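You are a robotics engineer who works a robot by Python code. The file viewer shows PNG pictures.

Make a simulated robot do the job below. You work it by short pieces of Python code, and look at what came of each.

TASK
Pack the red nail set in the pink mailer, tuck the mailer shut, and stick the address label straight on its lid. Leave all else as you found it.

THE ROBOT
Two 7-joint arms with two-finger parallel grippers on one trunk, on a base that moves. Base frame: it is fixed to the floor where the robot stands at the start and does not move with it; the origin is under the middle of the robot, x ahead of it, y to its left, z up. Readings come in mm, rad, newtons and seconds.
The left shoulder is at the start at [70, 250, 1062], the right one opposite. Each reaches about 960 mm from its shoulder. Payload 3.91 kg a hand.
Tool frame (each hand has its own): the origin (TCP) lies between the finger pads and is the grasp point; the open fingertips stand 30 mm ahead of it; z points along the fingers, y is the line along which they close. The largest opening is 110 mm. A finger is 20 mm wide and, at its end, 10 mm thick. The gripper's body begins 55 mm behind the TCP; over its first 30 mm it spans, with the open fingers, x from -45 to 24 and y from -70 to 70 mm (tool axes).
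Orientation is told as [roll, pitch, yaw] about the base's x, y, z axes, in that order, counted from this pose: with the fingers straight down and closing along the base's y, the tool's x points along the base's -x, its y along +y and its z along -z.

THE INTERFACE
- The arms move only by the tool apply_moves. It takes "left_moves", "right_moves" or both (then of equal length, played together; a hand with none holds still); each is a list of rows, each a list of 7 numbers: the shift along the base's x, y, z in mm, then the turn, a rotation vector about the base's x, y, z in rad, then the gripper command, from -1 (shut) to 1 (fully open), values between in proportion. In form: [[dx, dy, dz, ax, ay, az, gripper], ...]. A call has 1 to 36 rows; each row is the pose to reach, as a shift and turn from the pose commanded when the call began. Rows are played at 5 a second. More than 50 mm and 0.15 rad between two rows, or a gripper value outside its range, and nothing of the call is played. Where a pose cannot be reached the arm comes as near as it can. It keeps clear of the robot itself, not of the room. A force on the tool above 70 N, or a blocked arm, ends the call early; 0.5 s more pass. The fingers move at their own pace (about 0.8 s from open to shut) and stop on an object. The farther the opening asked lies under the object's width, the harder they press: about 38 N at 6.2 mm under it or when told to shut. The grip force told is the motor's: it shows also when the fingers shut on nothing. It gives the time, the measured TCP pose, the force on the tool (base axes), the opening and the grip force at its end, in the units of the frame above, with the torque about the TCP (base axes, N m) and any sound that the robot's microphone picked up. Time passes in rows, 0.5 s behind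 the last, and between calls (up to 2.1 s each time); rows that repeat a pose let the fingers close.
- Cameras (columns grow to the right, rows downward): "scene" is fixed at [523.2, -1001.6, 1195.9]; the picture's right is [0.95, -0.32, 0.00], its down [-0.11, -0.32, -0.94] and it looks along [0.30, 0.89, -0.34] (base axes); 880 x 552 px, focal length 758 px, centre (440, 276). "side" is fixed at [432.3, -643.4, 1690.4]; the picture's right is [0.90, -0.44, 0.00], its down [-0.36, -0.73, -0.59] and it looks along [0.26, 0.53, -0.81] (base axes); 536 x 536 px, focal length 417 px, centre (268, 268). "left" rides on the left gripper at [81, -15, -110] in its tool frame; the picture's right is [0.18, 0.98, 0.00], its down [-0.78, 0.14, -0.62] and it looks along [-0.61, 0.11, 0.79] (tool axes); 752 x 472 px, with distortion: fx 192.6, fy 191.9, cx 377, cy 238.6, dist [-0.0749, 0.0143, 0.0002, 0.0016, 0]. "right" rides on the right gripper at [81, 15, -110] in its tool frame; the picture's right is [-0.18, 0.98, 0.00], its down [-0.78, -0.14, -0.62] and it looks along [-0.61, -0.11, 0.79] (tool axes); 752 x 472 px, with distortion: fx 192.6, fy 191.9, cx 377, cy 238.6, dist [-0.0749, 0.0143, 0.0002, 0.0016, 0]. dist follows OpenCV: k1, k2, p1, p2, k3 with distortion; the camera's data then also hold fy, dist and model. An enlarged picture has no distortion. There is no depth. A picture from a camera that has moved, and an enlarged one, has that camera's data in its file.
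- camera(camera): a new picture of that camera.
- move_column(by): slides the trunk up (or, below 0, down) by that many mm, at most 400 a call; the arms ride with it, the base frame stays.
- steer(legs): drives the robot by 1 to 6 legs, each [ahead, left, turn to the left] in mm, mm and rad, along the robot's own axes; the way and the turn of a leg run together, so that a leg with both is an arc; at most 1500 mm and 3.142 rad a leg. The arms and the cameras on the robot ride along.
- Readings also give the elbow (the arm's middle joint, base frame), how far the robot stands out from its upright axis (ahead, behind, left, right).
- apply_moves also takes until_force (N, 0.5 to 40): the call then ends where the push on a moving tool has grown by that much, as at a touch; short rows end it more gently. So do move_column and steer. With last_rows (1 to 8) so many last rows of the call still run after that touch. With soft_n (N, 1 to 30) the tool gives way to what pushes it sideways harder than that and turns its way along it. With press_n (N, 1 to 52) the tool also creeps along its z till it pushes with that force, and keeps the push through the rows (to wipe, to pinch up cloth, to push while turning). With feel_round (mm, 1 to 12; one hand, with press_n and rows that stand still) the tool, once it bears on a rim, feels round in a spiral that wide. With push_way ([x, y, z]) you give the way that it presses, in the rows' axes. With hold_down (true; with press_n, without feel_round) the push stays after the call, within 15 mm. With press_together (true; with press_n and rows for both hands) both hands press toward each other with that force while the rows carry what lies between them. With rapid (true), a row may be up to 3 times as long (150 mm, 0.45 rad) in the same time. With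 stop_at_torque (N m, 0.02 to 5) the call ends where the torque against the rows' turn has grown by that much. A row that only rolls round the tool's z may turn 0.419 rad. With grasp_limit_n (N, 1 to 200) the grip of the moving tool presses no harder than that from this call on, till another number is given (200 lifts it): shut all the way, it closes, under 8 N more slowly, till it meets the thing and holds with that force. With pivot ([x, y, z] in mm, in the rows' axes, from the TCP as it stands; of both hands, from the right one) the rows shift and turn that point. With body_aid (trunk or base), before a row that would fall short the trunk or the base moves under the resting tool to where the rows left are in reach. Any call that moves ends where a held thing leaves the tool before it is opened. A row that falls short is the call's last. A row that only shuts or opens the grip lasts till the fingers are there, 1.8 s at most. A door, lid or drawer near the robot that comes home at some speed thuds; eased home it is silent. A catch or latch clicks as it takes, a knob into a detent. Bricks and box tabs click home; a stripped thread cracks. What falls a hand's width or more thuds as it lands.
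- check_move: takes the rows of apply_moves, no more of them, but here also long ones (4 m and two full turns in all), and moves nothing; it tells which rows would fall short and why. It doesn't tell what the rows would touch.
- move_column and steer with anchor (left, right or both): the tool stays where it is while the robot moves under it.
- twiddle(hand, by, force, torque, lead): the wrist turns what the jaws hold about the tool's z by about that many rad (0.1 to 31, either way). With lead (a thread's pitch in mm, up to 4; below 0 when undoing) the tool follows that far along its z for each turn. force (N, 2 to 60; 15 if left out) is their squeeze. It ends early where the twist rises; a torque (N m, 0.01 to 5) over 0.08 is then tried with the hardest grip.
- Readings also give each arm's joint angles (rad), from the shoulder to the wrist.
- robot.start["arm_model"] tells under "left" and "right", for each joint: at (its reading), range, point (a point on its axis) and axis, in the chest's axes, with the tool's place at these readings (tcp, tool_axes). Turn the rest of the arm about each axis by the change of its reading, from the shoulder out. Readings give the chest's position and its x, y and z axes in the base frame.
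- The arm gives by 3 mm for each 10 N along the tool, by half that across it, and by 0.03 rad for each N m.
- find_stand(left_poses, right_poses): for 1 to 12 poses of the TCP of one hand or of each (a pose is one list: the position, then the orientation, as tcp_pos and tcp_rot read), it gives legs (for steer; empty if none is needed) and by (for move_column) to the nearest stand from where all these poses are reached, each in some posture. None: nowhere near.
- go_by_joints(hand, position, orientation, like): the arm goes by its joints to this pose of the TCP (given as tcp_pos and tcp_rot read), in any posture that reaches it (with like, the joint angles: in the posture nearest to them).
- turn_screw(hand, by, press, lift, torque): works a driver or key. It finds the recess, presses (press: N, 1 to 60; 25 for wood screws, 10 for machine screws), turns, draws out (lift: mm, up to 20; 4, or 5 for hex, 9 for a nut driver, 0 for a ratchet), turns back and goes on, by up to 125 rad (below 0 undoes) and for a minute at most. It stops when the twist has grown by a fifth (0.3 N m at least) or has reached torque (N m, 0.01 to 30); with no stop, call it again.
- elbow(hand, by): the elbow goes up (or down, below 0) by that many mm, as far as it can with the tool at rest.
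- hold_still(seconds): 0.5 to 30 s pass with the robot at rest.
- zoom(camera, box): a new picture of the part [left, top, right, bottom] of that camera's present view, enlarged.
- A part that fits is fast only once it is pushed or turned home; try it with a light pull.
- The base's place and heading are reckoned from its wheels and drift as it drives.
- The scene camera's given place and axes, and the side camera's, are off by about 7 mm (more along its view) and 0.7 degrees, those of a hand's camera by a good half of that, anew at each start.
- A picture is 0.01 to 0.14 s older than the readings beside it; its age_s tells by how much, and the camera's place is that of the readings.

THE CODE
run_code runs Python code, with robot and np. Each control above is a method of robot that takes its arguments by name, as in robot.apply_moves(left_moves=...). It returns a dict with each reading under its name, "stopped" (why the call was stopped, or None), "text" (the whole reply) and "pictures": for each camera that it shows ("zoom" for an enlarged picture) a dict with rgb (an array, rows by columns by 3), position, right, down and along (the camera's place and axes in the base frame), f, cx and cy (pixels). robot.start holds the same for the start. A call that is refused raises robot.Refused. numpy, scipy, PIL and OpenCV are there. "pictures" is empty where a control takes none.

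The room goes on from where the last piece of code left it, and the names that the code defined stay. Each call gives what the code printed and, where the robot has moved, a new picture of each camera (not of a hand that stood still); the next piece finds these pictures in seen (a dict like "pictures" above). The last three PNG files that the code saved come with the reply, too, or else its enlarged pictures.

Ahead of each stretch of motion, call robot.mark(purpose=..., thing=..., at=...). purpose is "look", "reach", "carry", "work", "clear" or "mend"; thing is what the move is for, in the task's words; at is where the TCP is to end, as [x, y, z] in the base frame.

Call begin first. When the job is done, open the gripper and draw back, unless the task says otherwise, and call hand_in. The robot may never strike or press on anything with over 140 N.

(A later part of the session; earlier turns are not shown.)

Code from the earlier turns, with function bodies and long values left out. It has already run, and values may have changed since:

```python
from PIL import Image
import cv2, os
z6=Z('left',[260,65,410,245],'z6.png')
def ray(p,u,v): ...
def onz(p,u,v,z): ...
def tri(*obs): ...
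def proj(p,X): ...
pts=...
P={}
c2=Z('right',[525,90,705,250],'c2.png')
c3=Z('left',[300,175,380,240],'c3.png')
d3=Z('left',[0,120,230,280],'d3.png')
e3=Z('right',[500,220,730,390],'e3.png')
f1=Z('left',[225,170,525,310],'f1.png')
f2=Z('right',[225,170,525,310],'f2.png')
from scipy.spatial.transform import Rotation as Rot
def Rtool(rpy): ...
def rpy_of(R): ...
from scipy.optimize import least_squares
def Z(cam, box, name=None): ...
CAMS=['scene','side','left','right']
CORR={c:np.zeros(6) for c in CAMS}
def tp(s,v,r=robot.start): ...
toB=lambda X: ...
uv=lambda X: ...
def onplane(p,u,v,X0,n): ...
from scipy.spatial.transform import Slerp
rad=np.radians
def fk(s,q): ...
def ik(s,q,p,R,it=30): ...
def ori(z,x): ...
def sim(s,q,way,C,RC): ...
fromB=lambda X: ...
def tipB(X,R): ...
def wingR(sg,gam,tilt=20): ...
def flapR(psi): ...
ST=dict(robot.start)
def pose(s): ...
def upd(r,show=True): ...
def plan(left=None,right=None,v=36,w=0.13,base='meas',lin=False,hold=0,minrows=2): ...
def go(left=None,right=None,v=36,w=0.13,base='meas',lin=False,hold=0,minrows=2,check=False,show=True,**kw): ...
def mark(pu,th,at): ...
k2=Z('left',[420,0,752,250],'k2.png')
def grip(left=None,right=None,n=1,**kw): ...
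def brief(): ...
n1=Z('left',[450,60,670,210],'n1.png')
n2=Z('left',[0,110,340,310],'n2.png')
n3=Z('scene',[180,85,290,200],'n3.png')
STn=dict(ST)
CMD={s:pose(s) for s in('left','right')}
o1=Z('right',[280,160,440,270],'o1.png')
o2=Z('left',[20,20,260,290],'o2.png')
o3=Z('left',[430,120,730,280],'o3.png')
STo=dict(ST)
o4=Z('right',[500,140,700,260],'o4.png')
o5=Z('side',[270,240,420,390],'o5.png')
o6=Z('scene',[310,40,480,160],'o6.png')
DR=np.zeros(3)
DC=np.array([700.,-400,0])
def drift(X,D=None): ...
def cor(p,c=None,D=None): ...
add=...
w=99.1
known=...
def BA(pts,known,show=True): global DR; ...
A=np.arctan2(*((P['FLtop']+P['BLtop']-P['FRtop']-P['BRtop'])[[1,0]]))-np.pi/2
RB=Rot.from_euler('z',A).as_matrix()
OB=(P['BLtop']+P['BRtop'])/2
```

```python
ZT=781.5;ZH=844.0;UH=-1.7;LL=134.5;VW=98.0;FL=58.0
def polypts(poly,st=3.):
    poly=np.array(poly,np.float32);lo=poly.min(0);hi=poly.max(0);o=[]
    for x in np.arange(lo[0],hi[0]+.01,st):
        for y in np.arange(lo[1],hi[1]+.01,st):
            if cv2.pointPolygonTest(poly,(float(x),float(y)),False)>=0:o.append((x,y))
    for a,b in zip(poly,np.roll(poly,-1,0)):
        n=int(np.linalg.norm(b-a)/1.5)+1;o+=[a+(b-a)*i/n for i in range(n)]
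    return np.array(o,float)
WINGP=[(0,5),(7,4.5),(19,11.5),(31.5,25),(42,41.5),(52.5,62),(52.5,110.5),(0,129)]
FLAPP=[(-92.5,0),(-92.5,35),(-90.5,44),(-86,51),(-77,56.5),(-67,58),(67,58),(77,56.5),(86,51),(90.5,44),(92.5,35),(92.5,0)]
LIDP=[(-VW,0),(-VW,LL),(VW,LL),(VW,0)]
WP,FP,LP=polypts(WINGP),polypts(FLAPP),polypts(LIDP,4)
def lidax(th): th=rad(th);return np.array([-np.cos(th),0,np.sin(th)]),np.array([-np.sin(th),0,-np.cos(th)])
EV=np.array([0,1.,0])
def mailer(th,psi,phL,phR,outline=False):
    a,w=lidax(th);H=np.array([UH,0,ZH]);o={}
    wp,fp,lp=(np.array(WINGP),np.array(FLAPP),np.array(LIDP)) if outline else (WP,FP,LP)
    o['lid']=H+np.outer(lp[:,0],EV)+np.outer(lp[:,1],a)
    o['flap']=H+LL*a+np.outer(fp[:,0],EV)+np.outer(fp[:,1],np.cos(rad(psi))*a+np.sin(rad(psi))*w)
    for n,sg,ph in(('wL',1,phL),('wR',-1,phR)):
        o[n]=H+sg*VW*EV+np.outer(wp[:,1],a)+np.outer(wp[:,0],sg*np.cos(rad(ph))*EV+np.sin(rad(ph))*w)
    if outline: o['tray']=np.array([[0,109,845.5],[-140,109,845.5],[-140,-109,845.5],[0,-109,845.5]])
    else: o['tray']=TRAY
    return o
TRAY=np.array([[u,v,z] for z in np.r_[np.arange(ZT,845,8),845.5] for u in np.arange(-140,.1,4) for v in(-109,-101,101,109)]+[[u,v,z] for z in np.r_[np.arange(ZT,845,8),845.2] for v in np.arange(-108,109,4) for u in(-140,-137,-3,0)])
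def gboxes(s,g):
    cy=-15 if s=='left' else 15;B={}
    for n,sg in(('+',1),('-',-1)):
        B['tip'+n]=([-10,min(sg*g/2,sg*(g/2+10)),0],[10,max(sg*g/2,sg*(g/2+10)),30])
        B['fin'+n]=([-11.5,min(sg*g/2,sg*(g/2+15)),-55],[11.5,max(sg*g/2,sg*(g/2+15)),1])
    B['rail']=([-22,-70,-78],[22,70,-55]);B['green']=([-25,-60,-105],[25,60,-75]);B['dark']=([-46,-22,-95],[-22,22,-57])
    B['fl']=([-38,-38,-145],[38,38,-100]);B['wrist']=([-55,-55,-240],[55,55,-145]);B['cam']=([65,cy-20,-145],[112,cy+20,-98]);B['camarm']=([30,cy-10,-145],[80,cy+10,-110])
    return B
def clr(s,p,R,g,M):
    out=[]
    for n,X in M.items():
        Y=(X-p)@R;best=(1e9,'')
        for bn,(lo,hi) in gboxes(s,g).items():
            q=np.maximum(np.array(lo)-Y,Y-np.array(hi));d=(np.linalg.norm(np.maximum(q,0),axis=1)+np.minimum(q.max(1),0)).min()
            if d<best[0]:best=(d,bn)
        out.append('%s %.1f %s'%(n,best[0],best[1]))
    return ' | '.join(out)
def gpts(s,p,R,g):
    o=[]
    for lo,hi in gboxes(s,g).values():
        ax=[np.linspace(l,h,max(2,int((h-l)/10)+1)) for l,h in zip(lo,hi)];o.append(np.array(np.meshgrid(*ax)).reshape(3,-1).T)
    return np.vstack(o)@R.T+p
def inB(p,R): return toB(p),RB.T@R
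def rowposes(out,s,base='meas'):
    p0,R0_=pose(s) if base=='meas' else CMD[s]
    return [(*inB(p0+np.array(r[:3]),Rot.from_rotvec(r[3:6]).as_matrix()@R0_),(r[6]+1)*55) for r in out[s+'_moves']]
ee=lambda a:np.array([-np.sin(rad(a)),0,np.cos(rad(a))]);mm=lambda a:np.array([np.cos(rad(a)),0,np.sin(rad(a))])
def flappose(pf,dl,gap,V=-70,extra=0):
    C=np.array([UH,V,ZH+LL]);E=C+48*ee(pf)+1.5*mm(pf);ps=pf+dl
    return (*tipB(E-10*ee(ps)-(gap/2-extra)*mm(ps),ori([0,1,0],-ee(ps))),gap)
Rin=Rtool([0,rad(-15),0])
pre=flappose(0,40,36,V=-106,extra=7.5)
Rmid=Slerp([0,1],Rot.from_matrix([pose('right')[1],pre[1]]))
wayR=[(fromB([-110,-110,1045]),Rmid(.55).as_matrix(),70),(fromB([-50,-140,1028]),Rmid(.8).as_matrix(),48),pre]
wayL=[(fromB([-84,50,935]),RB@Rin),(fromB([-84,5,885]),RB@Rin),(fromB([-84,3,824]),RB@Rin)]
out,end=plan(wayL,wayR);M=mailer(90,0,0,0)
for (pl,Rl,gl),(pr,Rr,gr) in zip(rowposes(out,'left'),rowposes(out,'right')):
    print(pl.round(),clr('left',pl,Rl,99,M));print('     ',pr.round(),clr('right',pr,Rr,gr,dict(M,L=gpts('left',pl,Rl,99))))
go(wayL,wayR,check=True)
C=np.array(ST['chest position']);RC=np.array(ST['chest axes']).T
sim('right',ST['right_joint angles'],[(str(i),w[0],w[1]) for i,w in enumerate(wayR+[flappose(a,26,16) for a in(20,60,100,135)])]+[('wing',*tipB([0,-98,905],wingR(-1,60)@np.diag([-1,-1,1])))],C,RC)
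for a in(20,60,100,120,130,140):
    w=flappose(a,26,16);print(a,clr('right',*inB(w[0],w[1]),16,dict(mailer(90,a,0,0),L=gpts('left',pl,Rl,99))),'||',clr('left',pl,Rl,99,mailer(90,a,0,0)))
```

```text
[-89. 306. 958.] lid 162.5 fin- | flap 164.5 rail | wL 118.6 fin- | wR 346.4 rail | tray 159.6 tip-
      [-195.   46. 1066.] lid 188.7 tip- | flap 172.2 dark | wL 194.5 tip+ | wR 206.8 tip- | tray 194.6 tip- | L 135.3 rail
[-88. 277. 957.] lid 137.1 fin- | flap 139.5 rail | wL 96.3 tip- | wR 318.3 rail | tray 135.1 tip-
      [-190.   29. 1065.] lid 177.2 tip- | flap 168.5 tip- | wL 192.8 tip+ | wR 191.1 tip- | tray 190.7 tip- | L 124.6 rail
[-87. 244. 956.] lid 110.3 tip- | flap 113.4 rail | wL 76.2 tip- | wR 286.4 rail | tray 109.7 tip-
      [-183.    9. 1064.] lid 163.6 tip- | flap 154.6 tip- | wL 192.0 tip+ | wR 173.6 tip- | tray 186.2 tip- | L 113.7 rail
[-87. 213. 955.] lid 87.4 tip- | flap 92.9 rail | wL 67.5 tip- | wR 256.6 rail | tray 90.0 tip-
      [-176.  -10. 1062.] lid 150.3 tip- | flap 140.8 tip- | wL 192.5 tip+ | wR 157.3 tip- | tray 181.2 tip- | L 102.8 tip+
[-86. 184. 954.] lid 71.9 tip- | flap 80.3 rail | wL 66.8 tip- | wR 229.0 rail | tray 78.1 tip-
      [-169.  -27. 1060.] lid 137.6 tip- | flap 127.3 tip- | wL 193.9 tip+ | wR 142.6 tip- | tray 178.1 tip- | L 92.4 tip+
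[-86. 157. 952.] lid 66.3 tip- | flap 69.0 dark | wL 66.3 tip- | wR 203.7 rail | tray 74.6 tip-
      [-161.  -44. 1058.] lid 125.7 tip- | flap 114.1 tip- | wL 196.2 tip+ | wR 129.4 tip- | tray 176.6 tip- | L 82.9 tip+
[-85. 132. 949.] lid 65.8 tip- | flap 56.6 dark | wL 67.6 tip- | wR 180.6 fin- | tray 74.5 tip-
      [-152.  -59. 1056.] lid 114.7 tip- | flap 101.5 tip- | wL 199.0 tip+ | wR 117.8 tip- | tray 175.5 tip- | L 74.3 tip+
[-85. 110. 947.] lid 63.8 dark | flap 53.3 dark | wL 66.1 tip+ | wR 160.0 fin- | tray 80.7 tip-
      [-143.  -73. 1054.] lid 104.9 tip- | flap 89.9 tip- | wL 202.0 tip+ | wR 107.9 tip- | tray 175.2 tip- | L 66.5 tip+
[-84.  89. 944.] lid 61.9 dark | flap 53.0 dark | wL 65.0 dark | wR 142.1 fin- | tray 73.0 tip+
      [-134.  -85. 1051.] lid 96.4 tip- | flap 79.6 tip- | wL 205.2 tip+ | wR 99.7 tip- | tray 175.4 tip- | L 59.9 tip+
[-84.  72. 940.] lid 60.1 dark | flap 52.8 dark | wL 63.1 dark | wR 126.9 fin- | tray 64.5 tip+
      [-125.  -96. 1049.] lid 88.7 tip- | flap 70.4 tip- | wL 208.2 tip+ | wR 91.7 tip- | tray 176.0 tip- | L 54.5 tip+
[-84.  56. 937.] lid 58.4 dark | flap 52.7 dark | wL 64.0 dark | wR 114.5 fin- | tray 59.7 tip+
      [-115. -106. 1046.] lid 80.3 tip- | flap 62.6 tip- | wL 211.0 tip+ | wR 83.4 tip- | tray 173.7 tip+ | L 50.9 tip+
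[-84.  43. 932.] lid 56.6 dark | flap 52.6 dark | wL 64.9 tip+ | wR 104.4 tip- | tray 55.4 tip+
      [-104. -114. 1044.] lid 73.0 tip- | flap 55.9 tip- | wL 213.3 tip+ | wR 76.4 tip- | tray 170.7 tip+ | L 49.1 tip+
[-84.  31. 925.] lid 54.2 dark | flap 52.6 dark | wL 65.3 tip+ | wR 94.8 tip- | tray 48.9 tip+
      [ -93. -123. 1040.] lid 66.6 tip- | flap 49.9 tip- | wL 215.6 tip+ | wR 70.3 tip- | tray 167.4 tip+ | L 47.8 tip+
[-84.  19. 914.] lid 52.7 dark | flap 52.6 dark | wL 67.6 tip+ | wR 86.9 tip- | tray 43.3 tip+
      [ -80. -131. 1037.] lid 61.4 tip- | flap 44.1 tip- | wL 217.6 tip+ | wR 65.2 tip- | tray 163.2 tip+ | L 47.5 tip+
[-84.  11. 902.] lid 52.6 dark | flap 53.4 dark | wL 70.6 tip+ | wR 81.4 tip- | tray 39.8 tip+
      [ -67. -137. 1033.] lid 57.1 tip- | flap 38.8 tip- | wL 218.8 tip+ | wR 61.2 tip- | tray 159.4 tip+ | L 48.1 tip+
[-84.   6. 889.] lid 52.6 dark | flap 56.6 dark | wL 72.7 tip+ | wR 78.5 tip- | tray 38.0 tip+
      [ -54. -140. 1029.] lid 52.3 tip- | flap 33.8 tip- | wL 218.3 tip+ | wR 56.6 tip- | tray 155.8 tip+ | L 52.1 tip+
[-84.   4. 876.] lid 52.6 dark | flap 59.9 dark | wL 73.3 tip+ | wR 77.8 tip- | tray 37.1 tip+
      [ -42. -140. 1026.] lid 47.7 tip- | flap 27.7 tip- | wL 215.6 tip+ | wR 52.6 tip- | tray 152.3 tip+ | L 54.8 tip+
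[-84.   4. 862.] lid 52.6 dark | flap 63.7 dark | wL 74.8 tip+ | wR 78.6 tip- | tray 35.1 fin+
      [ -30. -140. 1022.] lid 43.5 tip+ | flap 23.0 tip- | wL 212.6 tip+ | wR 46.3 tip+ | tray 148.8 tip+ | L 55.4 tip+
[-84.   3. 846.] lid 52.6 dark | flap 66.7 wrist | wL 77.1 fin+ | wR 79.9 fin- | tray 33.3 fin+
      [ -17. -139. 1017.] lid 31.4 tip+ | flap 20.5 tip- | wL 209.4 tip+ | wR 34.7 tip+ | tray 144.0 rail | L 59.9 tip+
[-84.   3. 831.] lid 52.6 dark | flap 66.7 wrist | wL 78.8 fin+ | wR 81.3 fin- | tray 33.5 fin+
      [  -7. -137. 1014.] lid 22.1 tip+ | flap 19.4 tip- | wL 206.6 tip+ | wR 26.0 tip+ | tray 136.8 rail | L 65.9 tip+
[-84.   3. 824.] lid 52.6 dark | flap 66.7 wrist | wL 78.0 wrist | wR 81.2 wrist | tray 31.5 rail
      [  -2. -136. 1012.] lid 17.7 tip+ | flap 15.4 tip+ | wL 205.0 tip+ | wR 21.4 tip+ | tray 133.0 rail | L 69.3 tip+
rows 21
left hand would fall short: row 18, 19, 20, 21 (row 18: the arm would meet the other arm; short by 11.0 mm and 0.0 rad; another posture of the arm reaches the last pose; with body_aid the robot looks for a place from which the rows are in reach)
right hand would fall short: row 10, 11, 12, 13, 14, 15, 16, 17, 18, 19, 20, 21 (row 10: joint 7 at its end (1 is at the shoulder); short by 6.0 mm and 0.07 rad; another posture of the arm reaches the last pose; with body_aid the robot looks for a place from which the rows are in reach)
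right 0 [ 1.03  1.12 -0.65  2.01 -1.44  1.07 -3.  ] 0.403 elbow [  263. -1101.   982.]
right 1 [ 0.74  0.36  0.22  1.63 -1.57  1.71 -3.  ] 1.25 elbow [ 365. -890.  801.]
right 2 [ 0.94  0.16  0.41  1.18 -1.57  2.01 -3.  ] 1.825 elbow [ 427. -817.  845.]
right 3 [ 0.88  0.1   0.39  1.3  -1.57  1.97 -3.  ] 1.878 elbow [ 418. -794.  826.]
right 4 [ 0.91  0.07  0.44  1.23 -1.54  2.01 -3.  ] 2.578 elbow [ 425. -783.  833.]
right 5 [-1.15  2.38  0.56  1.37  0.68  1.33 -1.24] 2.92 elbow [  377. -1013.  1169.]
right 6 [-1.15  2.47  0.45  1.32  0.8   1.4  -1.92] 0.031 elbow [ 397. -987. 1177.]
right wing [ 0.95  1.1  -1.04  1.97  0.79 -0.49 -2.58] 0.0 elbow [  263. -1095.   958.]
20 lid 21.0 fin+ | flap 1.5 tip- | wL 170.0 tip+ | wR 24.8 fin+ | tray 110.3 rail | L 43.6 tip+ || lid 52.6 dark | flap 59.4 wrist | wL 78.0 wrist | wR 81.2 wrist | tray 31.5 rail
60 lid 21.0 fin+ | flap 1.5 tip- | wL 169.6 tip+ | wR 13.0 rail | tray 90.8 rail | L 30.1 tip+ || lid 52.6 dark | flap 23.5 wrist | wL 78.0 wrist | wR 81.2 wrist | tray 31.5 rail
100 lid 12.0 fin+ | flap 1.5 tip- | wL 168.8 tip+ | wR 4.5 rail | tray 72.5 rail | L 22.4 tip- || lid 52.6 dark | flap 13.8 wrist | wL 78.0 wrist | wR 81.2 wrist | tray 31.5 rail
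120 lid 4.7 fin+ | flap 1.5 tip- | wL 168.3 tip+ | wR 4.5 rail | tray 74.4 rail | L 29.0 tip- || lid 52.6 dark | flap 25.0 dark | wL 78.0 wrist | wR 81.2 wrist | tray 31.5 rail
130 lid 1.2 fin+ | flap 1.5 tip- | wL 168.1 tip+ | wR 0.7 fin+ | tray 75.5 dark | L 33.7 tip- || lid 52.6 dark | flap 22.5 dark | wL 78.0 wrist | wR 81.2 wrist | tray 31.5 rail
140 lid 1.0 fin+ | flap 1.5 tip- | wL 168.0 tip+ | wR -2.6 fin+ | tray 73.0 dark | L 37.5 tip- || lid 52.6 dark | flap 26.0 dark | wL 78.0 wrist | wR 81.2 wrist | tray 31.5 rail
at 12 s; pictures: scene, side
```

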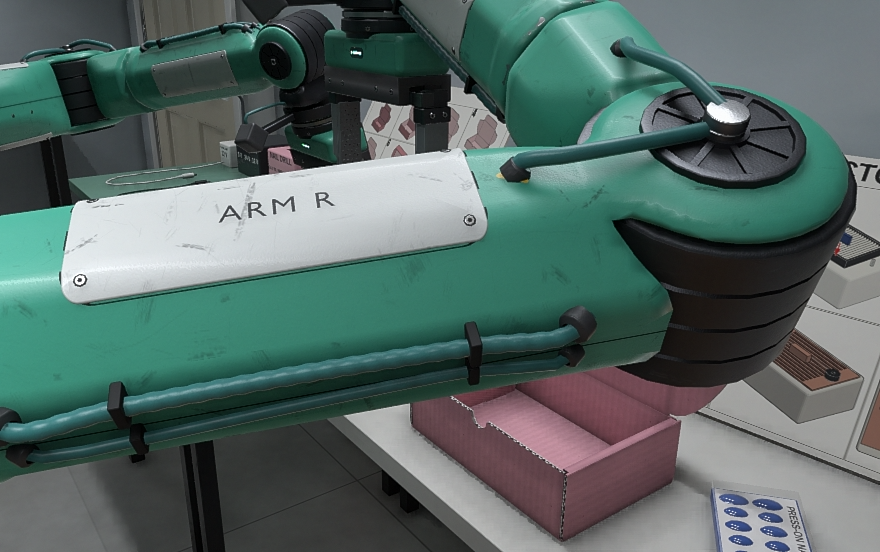

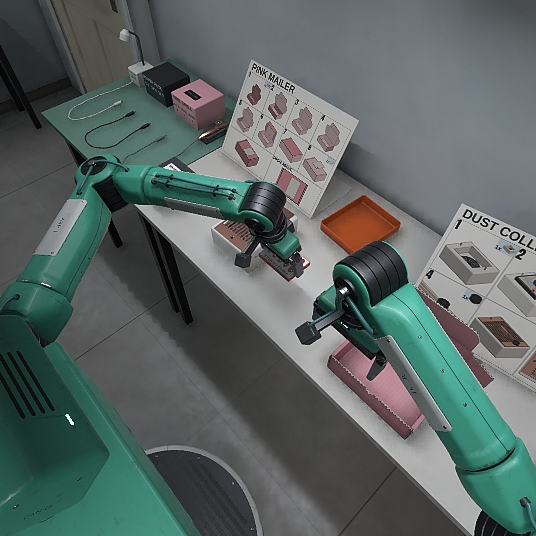

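```python
def flappose(pf,ps,gap,V=-70,extra=0,r=48):
    C=np.array([UH,V,ZH+LL])
    if ps>=pf: mid=C+r*ee(pf)+1.5*mm(pf)-10*ee(ps)
    else: mid=C+(r-20+min(8,(pf-ps)*.25))*ee(pf)+1.5*mm(pf)+10*ee(ps)
    return (*tipB(mid-(gap/2-extra)*mm(ps),ori([0,1,0],ee(ps))),gap)
pre=flappose(0,40,36,V=-106,extra=7.5)
Rmid=Slerp([0,1],Rot.from_matrix([pose('right')[1],pre[1]]))
wayR=[(fromB([-120,-120,1045]),Rmid(.6).as_matrix(),70),(fromB([-55,-143,1028]),Rmid(.83).as_matrix(),48),pre]
wayL=[(fromB([-86,70,937]),RB@Rin),(fromB([-86,14,888]),RB@Rin),(fromB([-86,10,824]),RB@Rin)]
out,end=plan(wayL,wayR);M=mailer(90,0,0,0)
for (pl,Rl,gl),(pr,Rr,gr) in zip(rowposes(out,'left'),rowposes(out,'right')):
    print(pl.round(),clr('left',pl,Rl,99,M));print('     ',pr.round(),clr('right',pr,Rr,gr,dict(M,L=gpts('left',pl,Rl,99))))
fold=[(0,40,36,7.5),(5,45,26,0),(25,58,20,0),(45,71,16,0),(65,84,13,0),(85,85,13,0),(105,85,22,0),(120,85,28,0),(132,85,32,0)]
FW=[flappose(a,b,g,extra=x) for a,b,g,x in fold]
go(wayL+[wayL[-1]]*len(FW),wayR+FW,check=True)
sim('right',ST['right_joint angles'],[(str(i),w[0],w[1]) for i,w in enumerate(wayR+FW)]+[('wing',*tipB([0,-98,905],wingR(-1,60)))],C,RC)
for f,w in zip(fold,FW):
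    a=f[0];print(f,toB(w[0]),clr('right',*inB(w[0],w[1]),w[2],dict(mailer(90,a,0,0),L=gpts('left',pl,Rl,99))),'||',clr('left',pl,Rl,99,{'flap':mailer(90,a,0,0)['flap']}))
```

```text
[-89. 305. 958.] lid 161.0 fin- | flap 163.1 rail | wL 117.4 fin- | wR 344.8 rail | tray 158.2 tip-
      [-196.   42. 1066.] lid 193.1 tip+ | flap 170.1 dark | wL 194.8 tip+ | wR 210.8 tip- | tray 194.0 tip- | L 139.4 fin+
[-88. 273. 957.] lid 133.3 fin- | flap 135.9 rail | wL 93.2 tip- | wR 313.9 rail | tray 131.3 tip-
      [-193.   17. 1065.] lid 190.0 tip+ | flap 164.0 dark | wL 192.6 tip+ | wR 203.4 tip- | tray 188.0 tip- | L 132.2 tip+
[-88. 236. 956.] lid 104.5 tip- | flap 108.1 rail | wL 73.4 tip- | wR 279.0 rail | tray 104.0 tip-
      [-187.  -11. 1063.] lid 184.0 tip+ | flap 154.4 dark | wL 191.6 tip+ | wR 195.4 tip- | tray 180.7 tip- | L 123.3 tip+
[-87. 202. 954.] lid 81.5 tip- | flap 88.1 rail | wL 68.0 tip- | wR 246.7 rail | tray 84.2 tip-
      [-179.  -36. 1061.] lid 175.8 tip+ | flap 142.6 dark | wL 192.1 tip+ | wR 180.5 dark | tray 173.3 tip- | L 114.6 tip+
[-87. 171. 952.] lid 68.9 tip- | flap 78.5 rail | wL 67.6 tip- | wR 216.8 rail | tray 74.7 tip-
      [-169.  -59. 1058.] lid 162.8 dark | flap 129.1 dark | wL 194.2 tip+ | wR 166.5 dark | tray 166.1 tip- | L 106.5 tip+
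[-86. 141. 949.] lid 67.3 tip- | flap 61.4 dark | wL 67.5 tip- | wR 189.6 rail | tray 72.2 tip-
      [-158.  -79. 1055.] lid 151.0 dark | flap 117.1 dark | wL 197.4 tip+ | wR 154.9 dark | tray 159.6 tip- | L 99.6 tip+
[-86. 114. 945.] lid 64.3 dark | flap 54.8 dark | wL 67.4 dark | wR 164.9 fin- | tray 77.1 tip-
      [-145.  -96. 1052.] lid 140.0 dark | flap 109.0 dark | wL 201.3 tip+ | wR 144.1 dark | tray 154.2 tip- | L 93.3 tip+
[-86.  89. 941.] lid 62.1 dark | flap 54.7 dark | wL 64.9 dark | wR 143.0 fin- | tray 70.6 tip+
      [-132. -110. 1048.] lid 129.0 tip+ | flap 104.0 dark | wL 205.5 tip+ | wR 133.4 dark | tray 150.6 tip- | L 86.3 tip+
[-86.  67. 936.] lid 59.9 dark | flap 54.6 dark | wL 63.1 dark | wR 123.9 fin- | tray 59.5 tip+
      [-118. -122. 1044.] lid 116.0 tip+ | flap 90.4 fin+ | wL 209.5 tip+ | wR 120.8 tip+ | tray 148.8 tip- | L 79.0 tip+
[-86.  43. 925.] lid 56.3 dark | flap 54.6 dark | wL 66.4 dark | wR 105.8 tip- | tray 48.0 tip+
      [ -99. -132. 1040.] lid 99.0 tip+ | flap 73.0 tip+ | wL 213.1 tip+ | wR 102.8 tip+ | tray 147.8 tip- | L 73.5 tip+
[-86.  24. 907.] lid 54.6 dark | flap 54.8 dark | wL 68.5 tip+ | wR 91.2 tip- | tray 35.3 tip+
      [ -77. -140. 1034.] lid 79.3 tip+ | flap 51.9 tip+ | wL 215.6 tip+ | wR 83.4 tip+ | tray 146.6 tip- | L 66.6 tip+
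[-86.  14. 887.] lid 54.7 dark | flap 59.1 dark | wL 71.3 tip+ | wR 84.9 tip- | tray 29.4 tip+
      [ -54. -143. 1028.] lid 61.7 tip+ | flap 33.0 tip+ | wL 216.0 tip+ | wR 66.3 tip+ | tray 145.3 tip- | L 69.8 tip+
[-86.  11. 863.] lid 54.6 dark | flap 65.5 dark | wL 73.3 tip+ | wR 84.4 tip- | tray 28.4 fin+
      [ -31. -142. 1021.] lid 46.8 tip- | flap 20.0 tip+ | wL 214.4 tip+ | wR 48.1 tip- | tray 143.3 tip- | L 72.8 tip-
[-86.  10. 838.] lid 54.6 dark | flap 68.7 wrist | wL 77.2 fin+ | wR 85.5 fin- | tray 26.3 fin+
      [ -12. -139. 1015.] lid 26.7 tip- | flap 18.2 tip+ | wL 209.7 tip- | wR 29.9 tip- | tray 140.7 rail | L 72.2 tip-
[-86.  10. 824.] lid 54.6 dark | flap 68.7 wrist | wL 76.4 wrist | wR 86.1 rail | tray 26.5 fin+
      [  -2. -136. 1012.] lid 17.7 tip- | flap 15.4 tip- | wL 205.0 tip- | wR 21.4 tip- | tray 133.0 rail | L 76.1 tip-
rows 24
every row is in reach
right 0 [ 1.34  1.01 -1.    1.59 -0.8   1.55 -2.  ] 0.0 elbow [  322. -1075.  1021.]
right 1 [ 1.21  0.94 -0.95  1.35 -0.58  1.46 -2.07] 0.0 elbow [  333. -1061.   987.]
right 2 [ 1.12  0.84 -0.9   1.19 -0.44  1.37 -2.08] 0.0 elbow [  356. -1032.   953.]
right 3 [ 1.11  0.8  -0.89  1.24 -0.47  1.29 -2.06] 0.0 elbow [  362. -1023.   947.]
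right 4 [ 1.08  0.81 -0.85  1.27 -0.49  1.29 -2.13] 0.0 elbow [  359. -1024.   940.]
right 5 [ 1.02  0.81 -0.77  1.31 -0.54  1.29 -2.32] 0.0 elbow [  351. -1025.   926.]
right 6 [ 0.94  0.79 -0.66  1.35 -0.62  1.3  -2.51] 0.0 elbow [  343. -1021.   906.]
right 7 [ 0.86  0.74 -0.52  1.38 -0.72  1.34 -2.68] 0.0 elbow [  338. -1008.   878.]
right 8 [ 0.78  0.69 -0.41  1.39 -0.81  1.39 -2.67] 0.0 elbow [ 333. -993.  854.]
right 9 [ 0.73  0.64 -0.32  1.4  -0.88  1.43 -2.66] 0.0 elbow [ 328. -979.  833.]
right 10 [ 0.7   0.59 -0.25  1.39 -0.94  1.47 -2.65] 0.0 elbow [ 328. -964.  819.]
right 11 [ 0.69  0.55 -0.21  1.37 -0.99  1.51 -2.65] 0.0 elbow [ 331. -951.  810.]
right wing [ 0.57  0.89 -0.49  1.97 -2.24  0.73 -2.95] 0.051 elbow [  254. -1050.   855.]
(0, 40, 36, 7.5) [  -1.82 -100.   1012.09] lid 14.3 fin- | flap 7.2 tip+ | wL 169.2 tip- | wR 16.3 dark | tray 114.4 rail | L 51.8 tip- || flap 68.7 wrist
(5, 45, 26, 0) [  -6.51 -100.   1010.18] lid 14.3 fin- | flap 1.5 tip+ | wL 169.2 tip- | wR 15.4 dark | tray 109.7 rail | L 51.5 tip- || flap 68.5 wrist
(25, 58, 20, 0) [ -17.44 -100.   1008.86] lid 18.0 fin- | flap 1.5 tip+ | wL 169.5 tip- | wR 17.0 dark | tray 103.2 rail | L 45.2 tip- || flap 56.3 wrist
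(45, 71, 16, 0) [ -27.73 -100.   1002.68] lid 21.0 fin- | flap 1.5 tip+ | wL 169.8 tip- | wR 16.4 dark | tray 95.6 rail | L 38.6 tip- || flap 37.4 wrist
(65, 84, 13, 0) [ -35.3  -100.    992.64] lid 23.4 fin- | flap 1.5 tip+ | wL 169.9 tip- | wR 14.0 dark | tray 88.2 rail | L 34.3 tip- || flap 22.0 wrist
(85, 85, 13, 0) [ -39.99 -100.    976.83] lid 26.6 fin+ | flap 1.5 tip+ | wL 170.5 tip- | wR 6.5 dark | tray 75.4 rail | L 32.7 tip- || flap 11.9 wrist
(105, 85, 22, 0) [ -44.88 -100.    961.32] lid 30.0 fin+ | flap 1.5 tip+ | wL 171.0 tip+ | wR 6.5 dark | tray 63.8 rail | L 30.2 tip+ || flap 19.5 wrist
(120, 85, 28, 0) [ -44.81 -100.    948.72] lid 29.1 fin+ | flap 1.5 tip+ | wL 170.8 tip+ | wR 6.5 dark | tray 55.8 rail | L 31.0 tip+ || flap 26.1 dark
(132, 85, 32, 0) [ -40.81 -100.    940.46] lid 25.0 fin+ | flap 1.5 tip+ | wL 170.1 tip+ | wR 6.5 dark | tray 51.6 rail | L 35.0 tip- || flap 24.5 dark
at 12 s; pictures: scene, side
```

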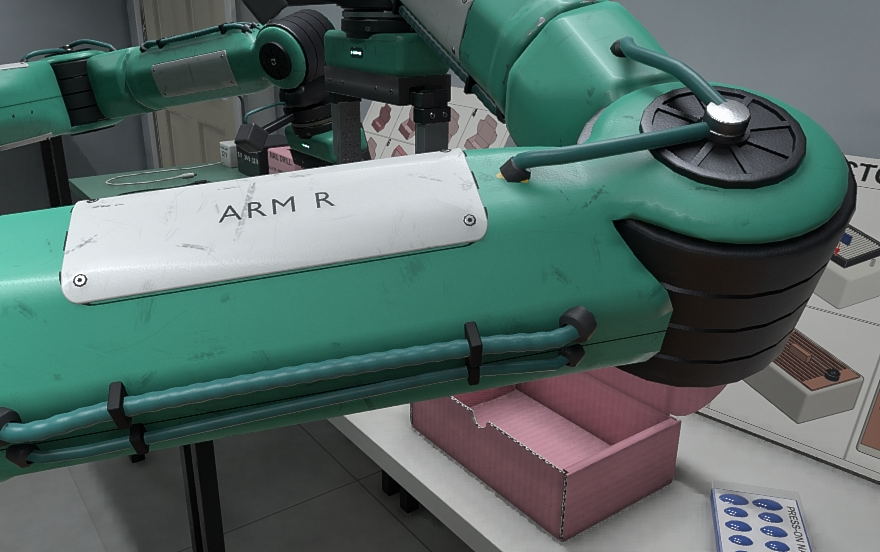

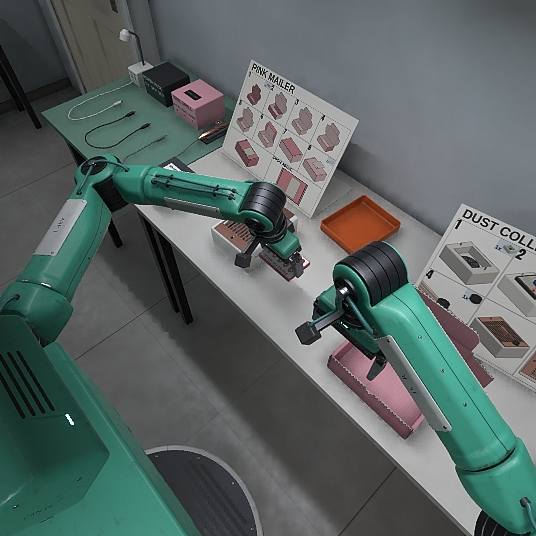

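```python
mark('carry','red nail set',wayL[-1][0])
go(wayL,wayR,v=30,w=0.12)
def overlay(p,name,M=None,extra=[]):
    im=np.ascontiguousarray(p['rgb'].copy());q=cor(p)
    if M:
        for n,X in M.items():
            Y=np.vstack([np.linspace(a,b,8) for a,b in zip(X,np.roll(X,-1,0))])@RB.T+OB
            ok=(Y-q['position'])@q['along']>15;uvs=proj(q,Y)
            for i in range(len(Y)-1):
                if ok[i] and ok[i+1] and np.abs(uvs[i:i+2]).max()<5000: cv2.line(im,tuple(int(x) for x in uvs[i]*4),tuple(int(x) for x in uvs[i+1]*4),(255,255,0),1,cv2.LINE_AA,2)
    for X in extra: cv2.circle(im,tuple(int(x) for x in proj(q,X)),3,(0,255,255),1)
    Image.fromarray(im).save(name)
for s in('left','right'): print(s,toB(pose(s)[0]),uv(ST[s+'_elbow']))
q1=Z('right',[180,60,580,320]);overlay(q1,'q1.png',mailer(90,0,0,0,True))
```

```text
rows 16
time_s: 16.8
left_tcp_pos: [789.4, -426.9, 823.7]
left_tcp_rot: [0.001, -0.264, 0.296]
left_contact_force: [-0.1, 0.6, -0.5]
left_moment: [0.01, -0.01, 0.03]
left_grip_width: 99.1
left_gripper_force: 13.8
left_joint angles: [1.452, -0.021, -1.564, 1.379, 1.189, -1.513, 1.417]
left_elbow: [557.7, -115.4, 1015.8]
right_tcp_pos: [913.1, -544.3, 1013.9]
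right_tcp_rot: [1.571, 0.872, 0.293]
right_contact_force: [0.1, 0.1, -0.1]
right_moment: [-0.01, 0.01, -0.01]
right_grip_width: 35.1
right_gripper_force: 0.0
right_joint angles: [1.161, 0.871, -0.974, 1.218, -0.382, 1.339, -2.11]
right_elbow: [637.1, -896.6, 966.4]
left joints allow a turn about the tool's z of: [4.363, -2.094]
right joints allow a turn about the tool's z of: [5.585, -1.047]
trunk travel left (down, up): [-499.0, 441.0]
robot x, y, heading: [171.9, -468.0, 0.288]
stands out: [745.0, 290.0, 309.0, 629.0]
chest position: [176.5, -464.3, 1064.4]
chest axes: [[0.9585, 0.285, -0.0044], [-0.285, 0.9585, 0.0018], [0.0048, -0.0005, 1.0]]
left err [-1.06  1.16 -0.3 ] [ 0.09 -0.1   0.15] stopped None
right err [-0.19 -0.85  1.81] [ 0.02 -0.03 -0.04] stopped None
left [-86.68  11.42 823.7 ] [ 500.44 -271.86 1015.8 ]
right [  -2.25 -136.76 1013.9 ] [  350.36 -1042.61   966.4 ]
at 17 s; pictures: scene, right, left, side, q1.png
```

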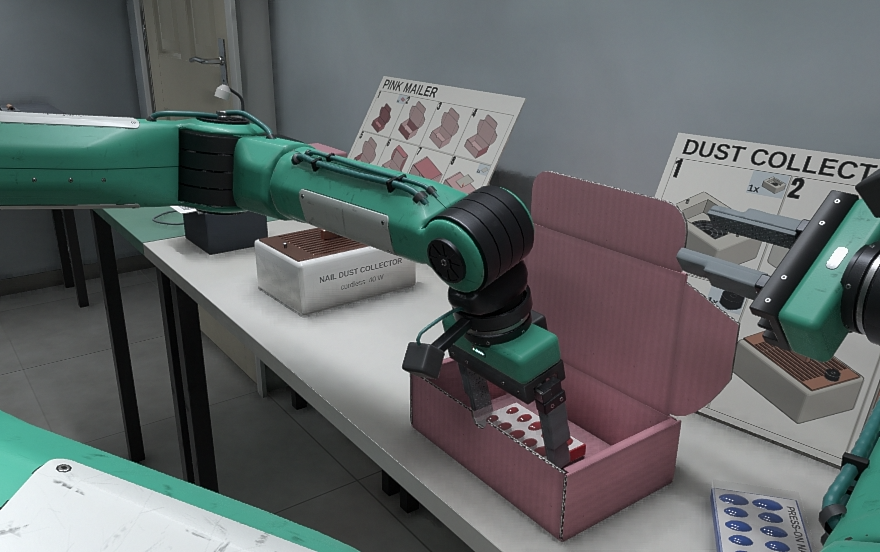

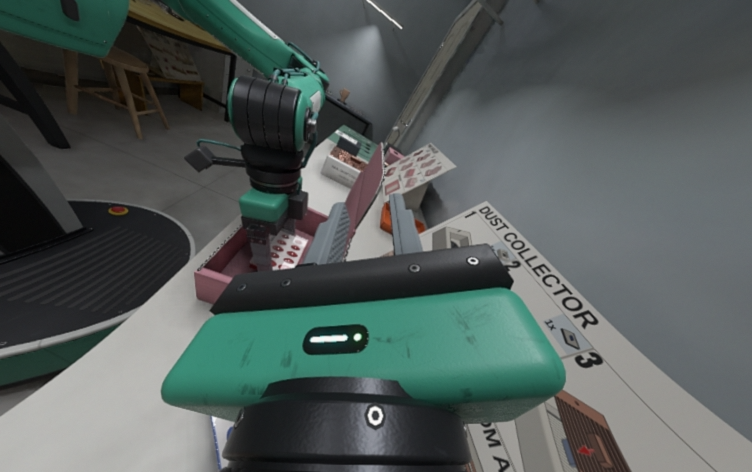

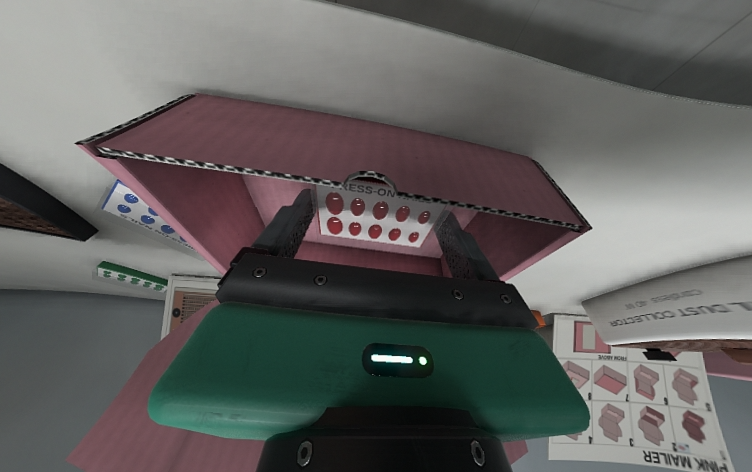

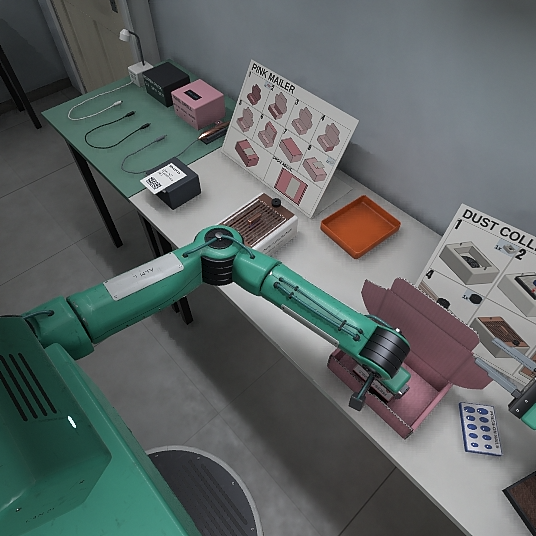

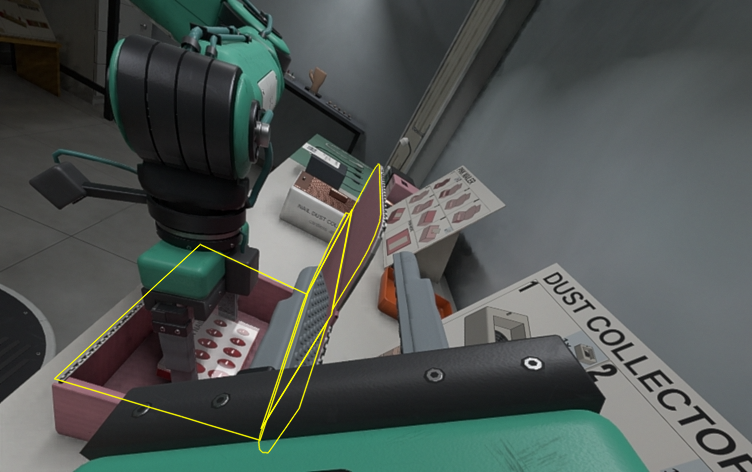

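```python
def ftips(s):
    w=ST[s+'_grip_width'];return [tp(s,[x,sg*(w/2+t),30],ST) for x in(10,-10) for sg in(1,-1) for t in(0,10)]
q2=Z('scene',[640,170,830,320]);overlay(q2,'q2.png',mailer(90,0,0,0,True),ftips('right'))
q3=Z('side',[455,315,536,400]);overlay(q3,'q3.png',mailer(90,0,0,0,True),ftips('right'))
q4=Z('left',[50,70,620,300]);overlay(q4,'q4.png',None,[P[k] for k in['FLtop','FLbot','FRtop','FRbot','notchL','notchR']])
STq=dict(ST)
```

```text
at 17 s; pictures: q2.png, q3.png, q4.png
```

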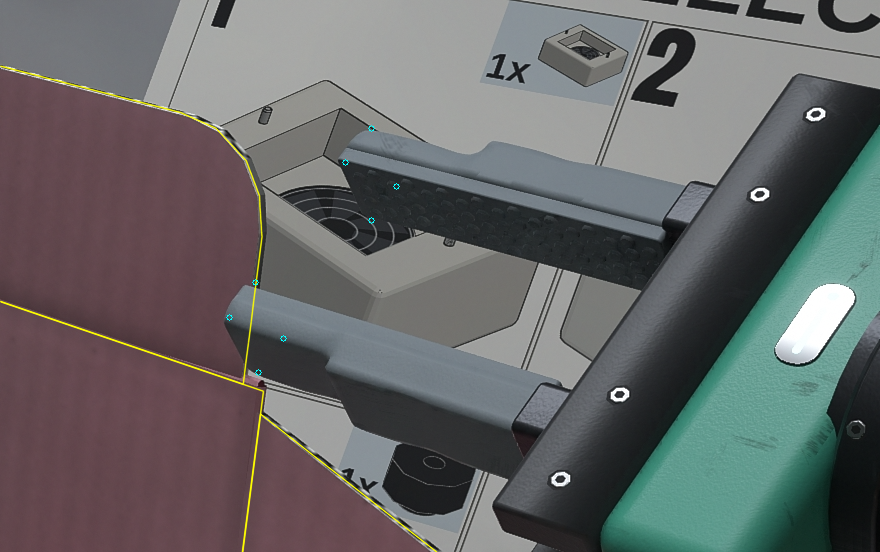

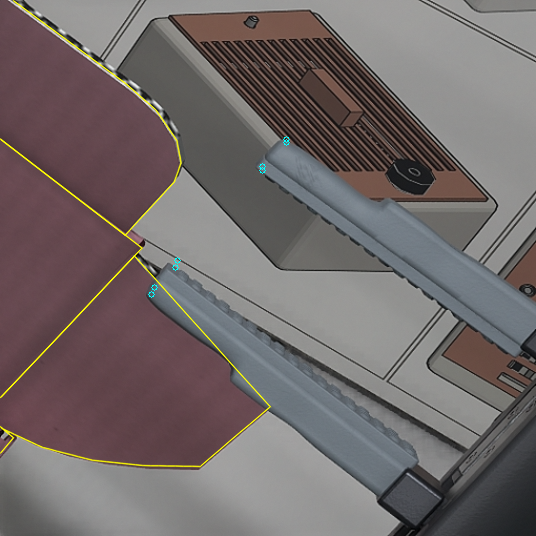

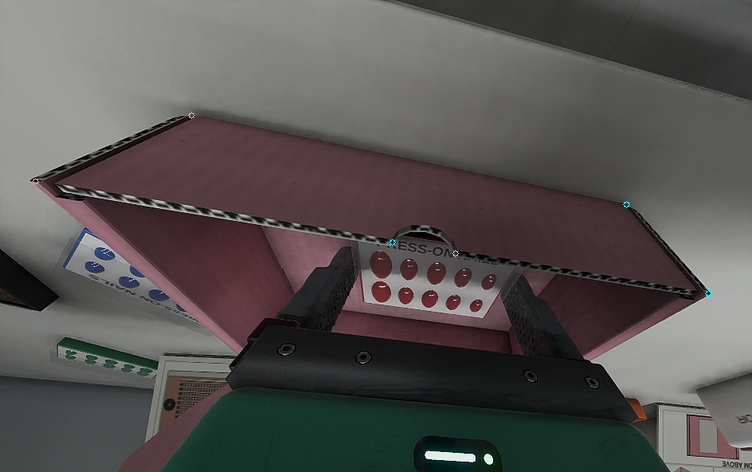

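```python
mark('carry','red nail set',fromB([-86,10,818]))
go([(fromB([-86,10,818]),RB@Rin)],[FW[0]],v=14,base='cmd',hold=1,show=False);brief()
for s in('left','right'): print(s,toB(pose(s)[0]),uv(ST[s+'_elbow']))
```

```text
rows 5
left err [ 0.24 -0.34  1.9 ] [ 0.14 -0.09  0.17] stopped None
right err [-2.58 -0.61  1.11] [-0.   -0.1  -0.06] stopped None
left tcp [790.7, -428.4, 819.9] rot [0.002, -0.264, 0.296] F [-0.2, 1.9, 7.6] M [0.03, 0.06, 0.01] w 99.1 gf 14.0 
   q [1.463, -0.024, -1.581, 1.374, 1.203, -1.499, 1.421] elbow [558.9, -120.6, 1015.7]
right tcp [900.3, -509.6, 1013.2] rot [1.57, 0.871, 0.292] F [-0.8, 0.6, -1.0] M [-0.04, 0.01, 0.01] w 35.1 gf 0.2 
   q [1.155, 0.843, -0.977, 1.276, -0.403, 1.26, -2.091] elbow [644.4, -881.8, 961.3]
left [-85.87   9.61 819.9 ] [ 500.08 -277.19 1015.7 ]
right [  -4.46  -99.84 1013.2 ] [  361.63 -1030.56   961.3 ]
at 18 s; pictures: scene, right, side
```

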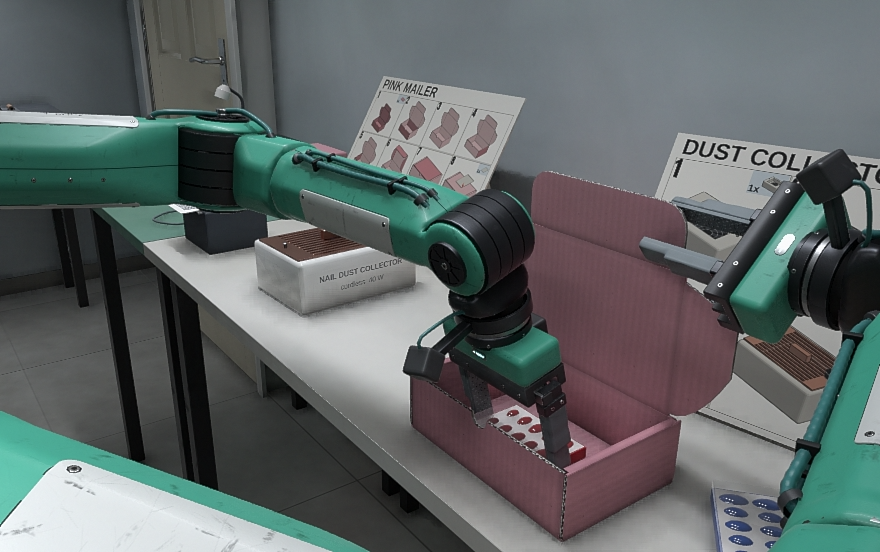

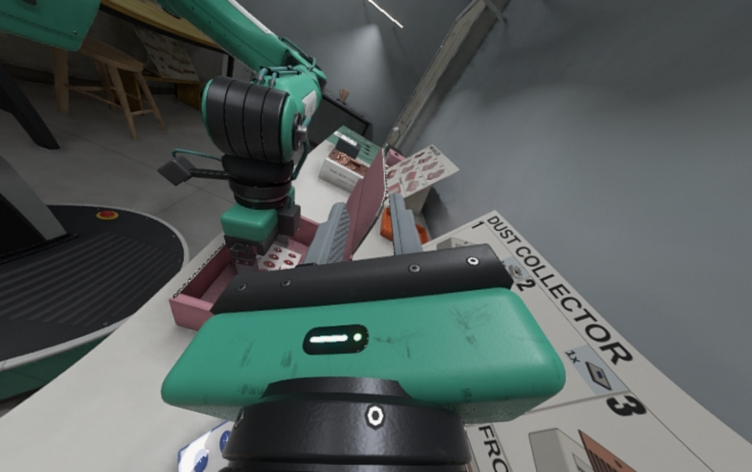

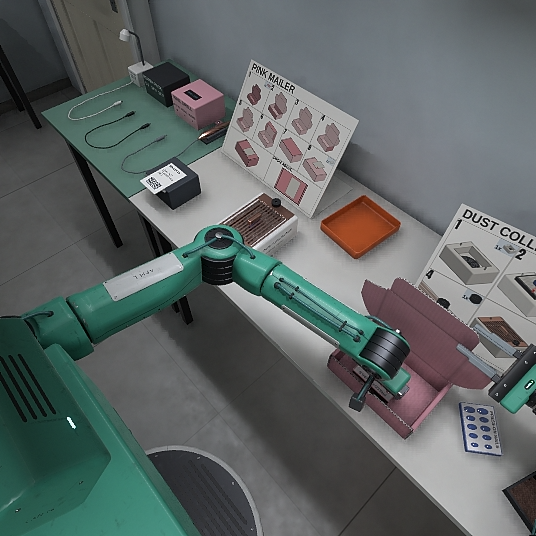

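```python
CMD['right']=((CMD['right'][0]+pose('right')[0])/2+[0,0,.8],CMD['right'][1])
mark('work','pink mailer front flap',FW[-1][0])
go(right=FW[1:6],v=7,w=0.11,base='cmd',show=False);brief()
print(toB(pose('right')[0]),uv(ST['right_elbow']))
q2=Z('scene',[500,180,800,400]);overlay(q2,'q2.png',mailer(90,85,0,0,True))
q1=Z('right',[250,130,510,300]);overlay(q1,'q1.png',mailer(90,85,0,0,True))
```

```text
rows 11
right err [0.67 0.24 9.87] [ 0.04  0.3  -0.1 ] stopped stopped in row 10 (right hand): the held thing left the tool; the commanded pose is now the measured one
left tcp [790.7, -428.0, 820.4] rot [0.002, -0.264, 0.296] F [-0.4, 0.6, 0.1] M [0.05, 0.0, -0.05] w 99.1 gf 14.3 
   q [1.461, -0.026, -1.583, 1.37, 1.199, -1.496, 1.419] elbow [557.4, -120.9, 1020.5]
right tcp [867.0, -519.8, 986.7] rot [1.573, 0.092, 0.292] F [-1.5, -0.1, 2.8] M [0.05, 0.07, -0.01] w 13.2 gf 1.8 
   q [0.969, 0.876, -0.803, 1.414, -0.49, 1.234, -2.841] elbow [613.7, -905.1, 925.2]
[-39.28 -99.96 986.7 ] [  325.5  -1043.97   925.2 ]
at 21 s; pictures: scene, right, side, q2.png, q1.png
```

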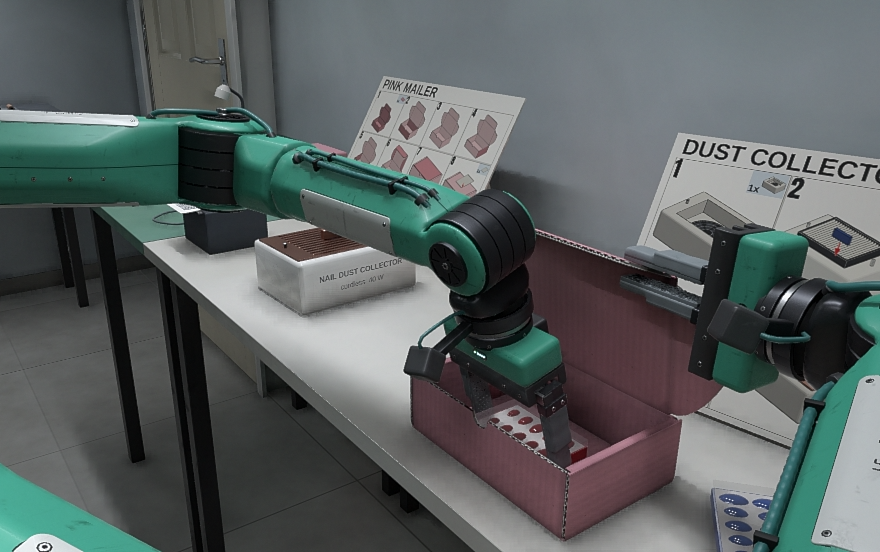

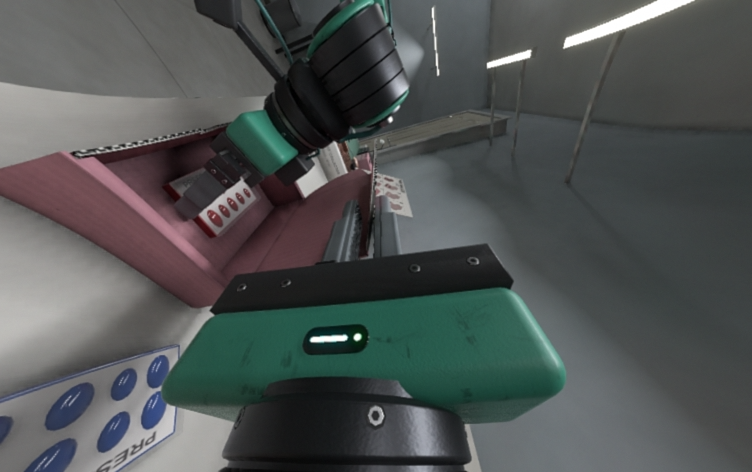

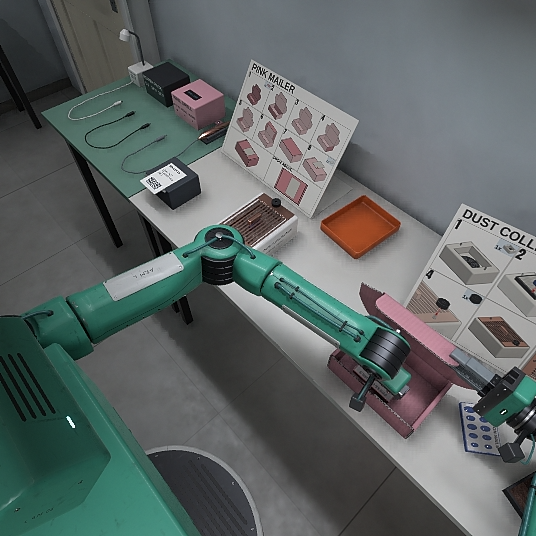

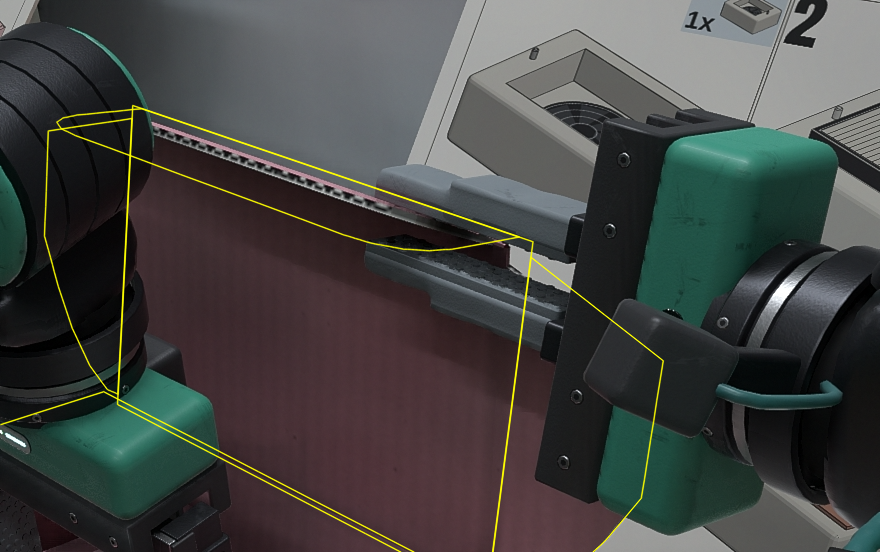

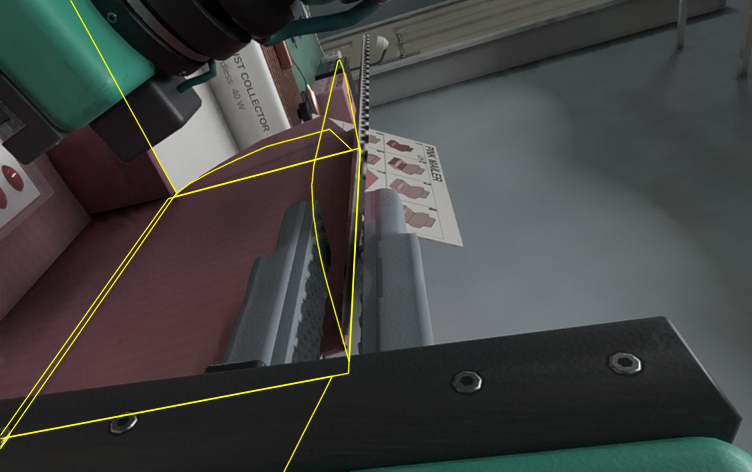

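```python
ZH=844.3;LL=135.0
def mp(x):
    dU,dV,dy,th,psi,pl,pr=x;M=mailer(th,psi,pl,pr,True)
    o={'lidR':M['lid'][1],'lidL':M['lid'][2],'wLtip':M['wL'][6],'wL2':M['wL'][5],'wRtip':M['wR'][6],'wR2':M['wR'][5],'fR':M['flap'][5],'fL':M['flap'][6],
       'BLtop':[0,109.1,845.7],'FLtop':[-140.1,109,845.7],'FRtop':[-140.1,-109.3,845.7],'BRtop':[0,-109.1,845.9],'FLbot':[-139.3,108.2,781.9],'FRbot':[-139.2,-109.1,782]}
    Rz=Rot.from_euler('z',rad(dy)).as_matrix()
    return {k:fromB(Rz@np.array(v)+[dU,dV,0]) for k,v in o.items()}
def fit(obs,x0,free):
    x0=np.array(x0,float)
    def res(y):
        x=x0.copy();x[free]=y;m=mp(x);r=[]
        for p,k,u,v in obs:
            q=cor(p)
            if isinstance(k,tuple):
                o,d=ray(q,u,v);a,b=m[k[0]],m[k[1]];n=np.cross(d,b-a);r.append((a-o)@n/np.linalg.norm(n))
            else: r+=list((proj(q,m[k])-[u,v])*((m[k]-q['position'])@q['along'])/q['f'])
        return r
    s=least_squares(res,x0[free]);x=x0.copy();x[free]=s.x;print('fit',x,'res',s.fun);return x
x=fit([(q2,'lidR',508,248),(q2,('fL','fR'),250,163),(q1,('fL','fR'),365,100),(q1,'wLtip',329,119)],[0,0,0,86,65,0,0],[3,4])
q5=Z('scene',[520,400,720,545]);overlay(q5,'q5.png',None,[P[k] for k in['FRtop','FRbot','BRtop']])
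q6=Z('side',[340,265,505,445]);overlay(q6,'q6.png',mailer(*x[3:],True))
```

```text
fit [ 0.    0.    0.   85.79 64.39  0.    0.  ] res [ 1.9  -0.19 -0.92  0.92 -2.29 -0.81]
at 21 s; pictures: q5.png, q6.png
```

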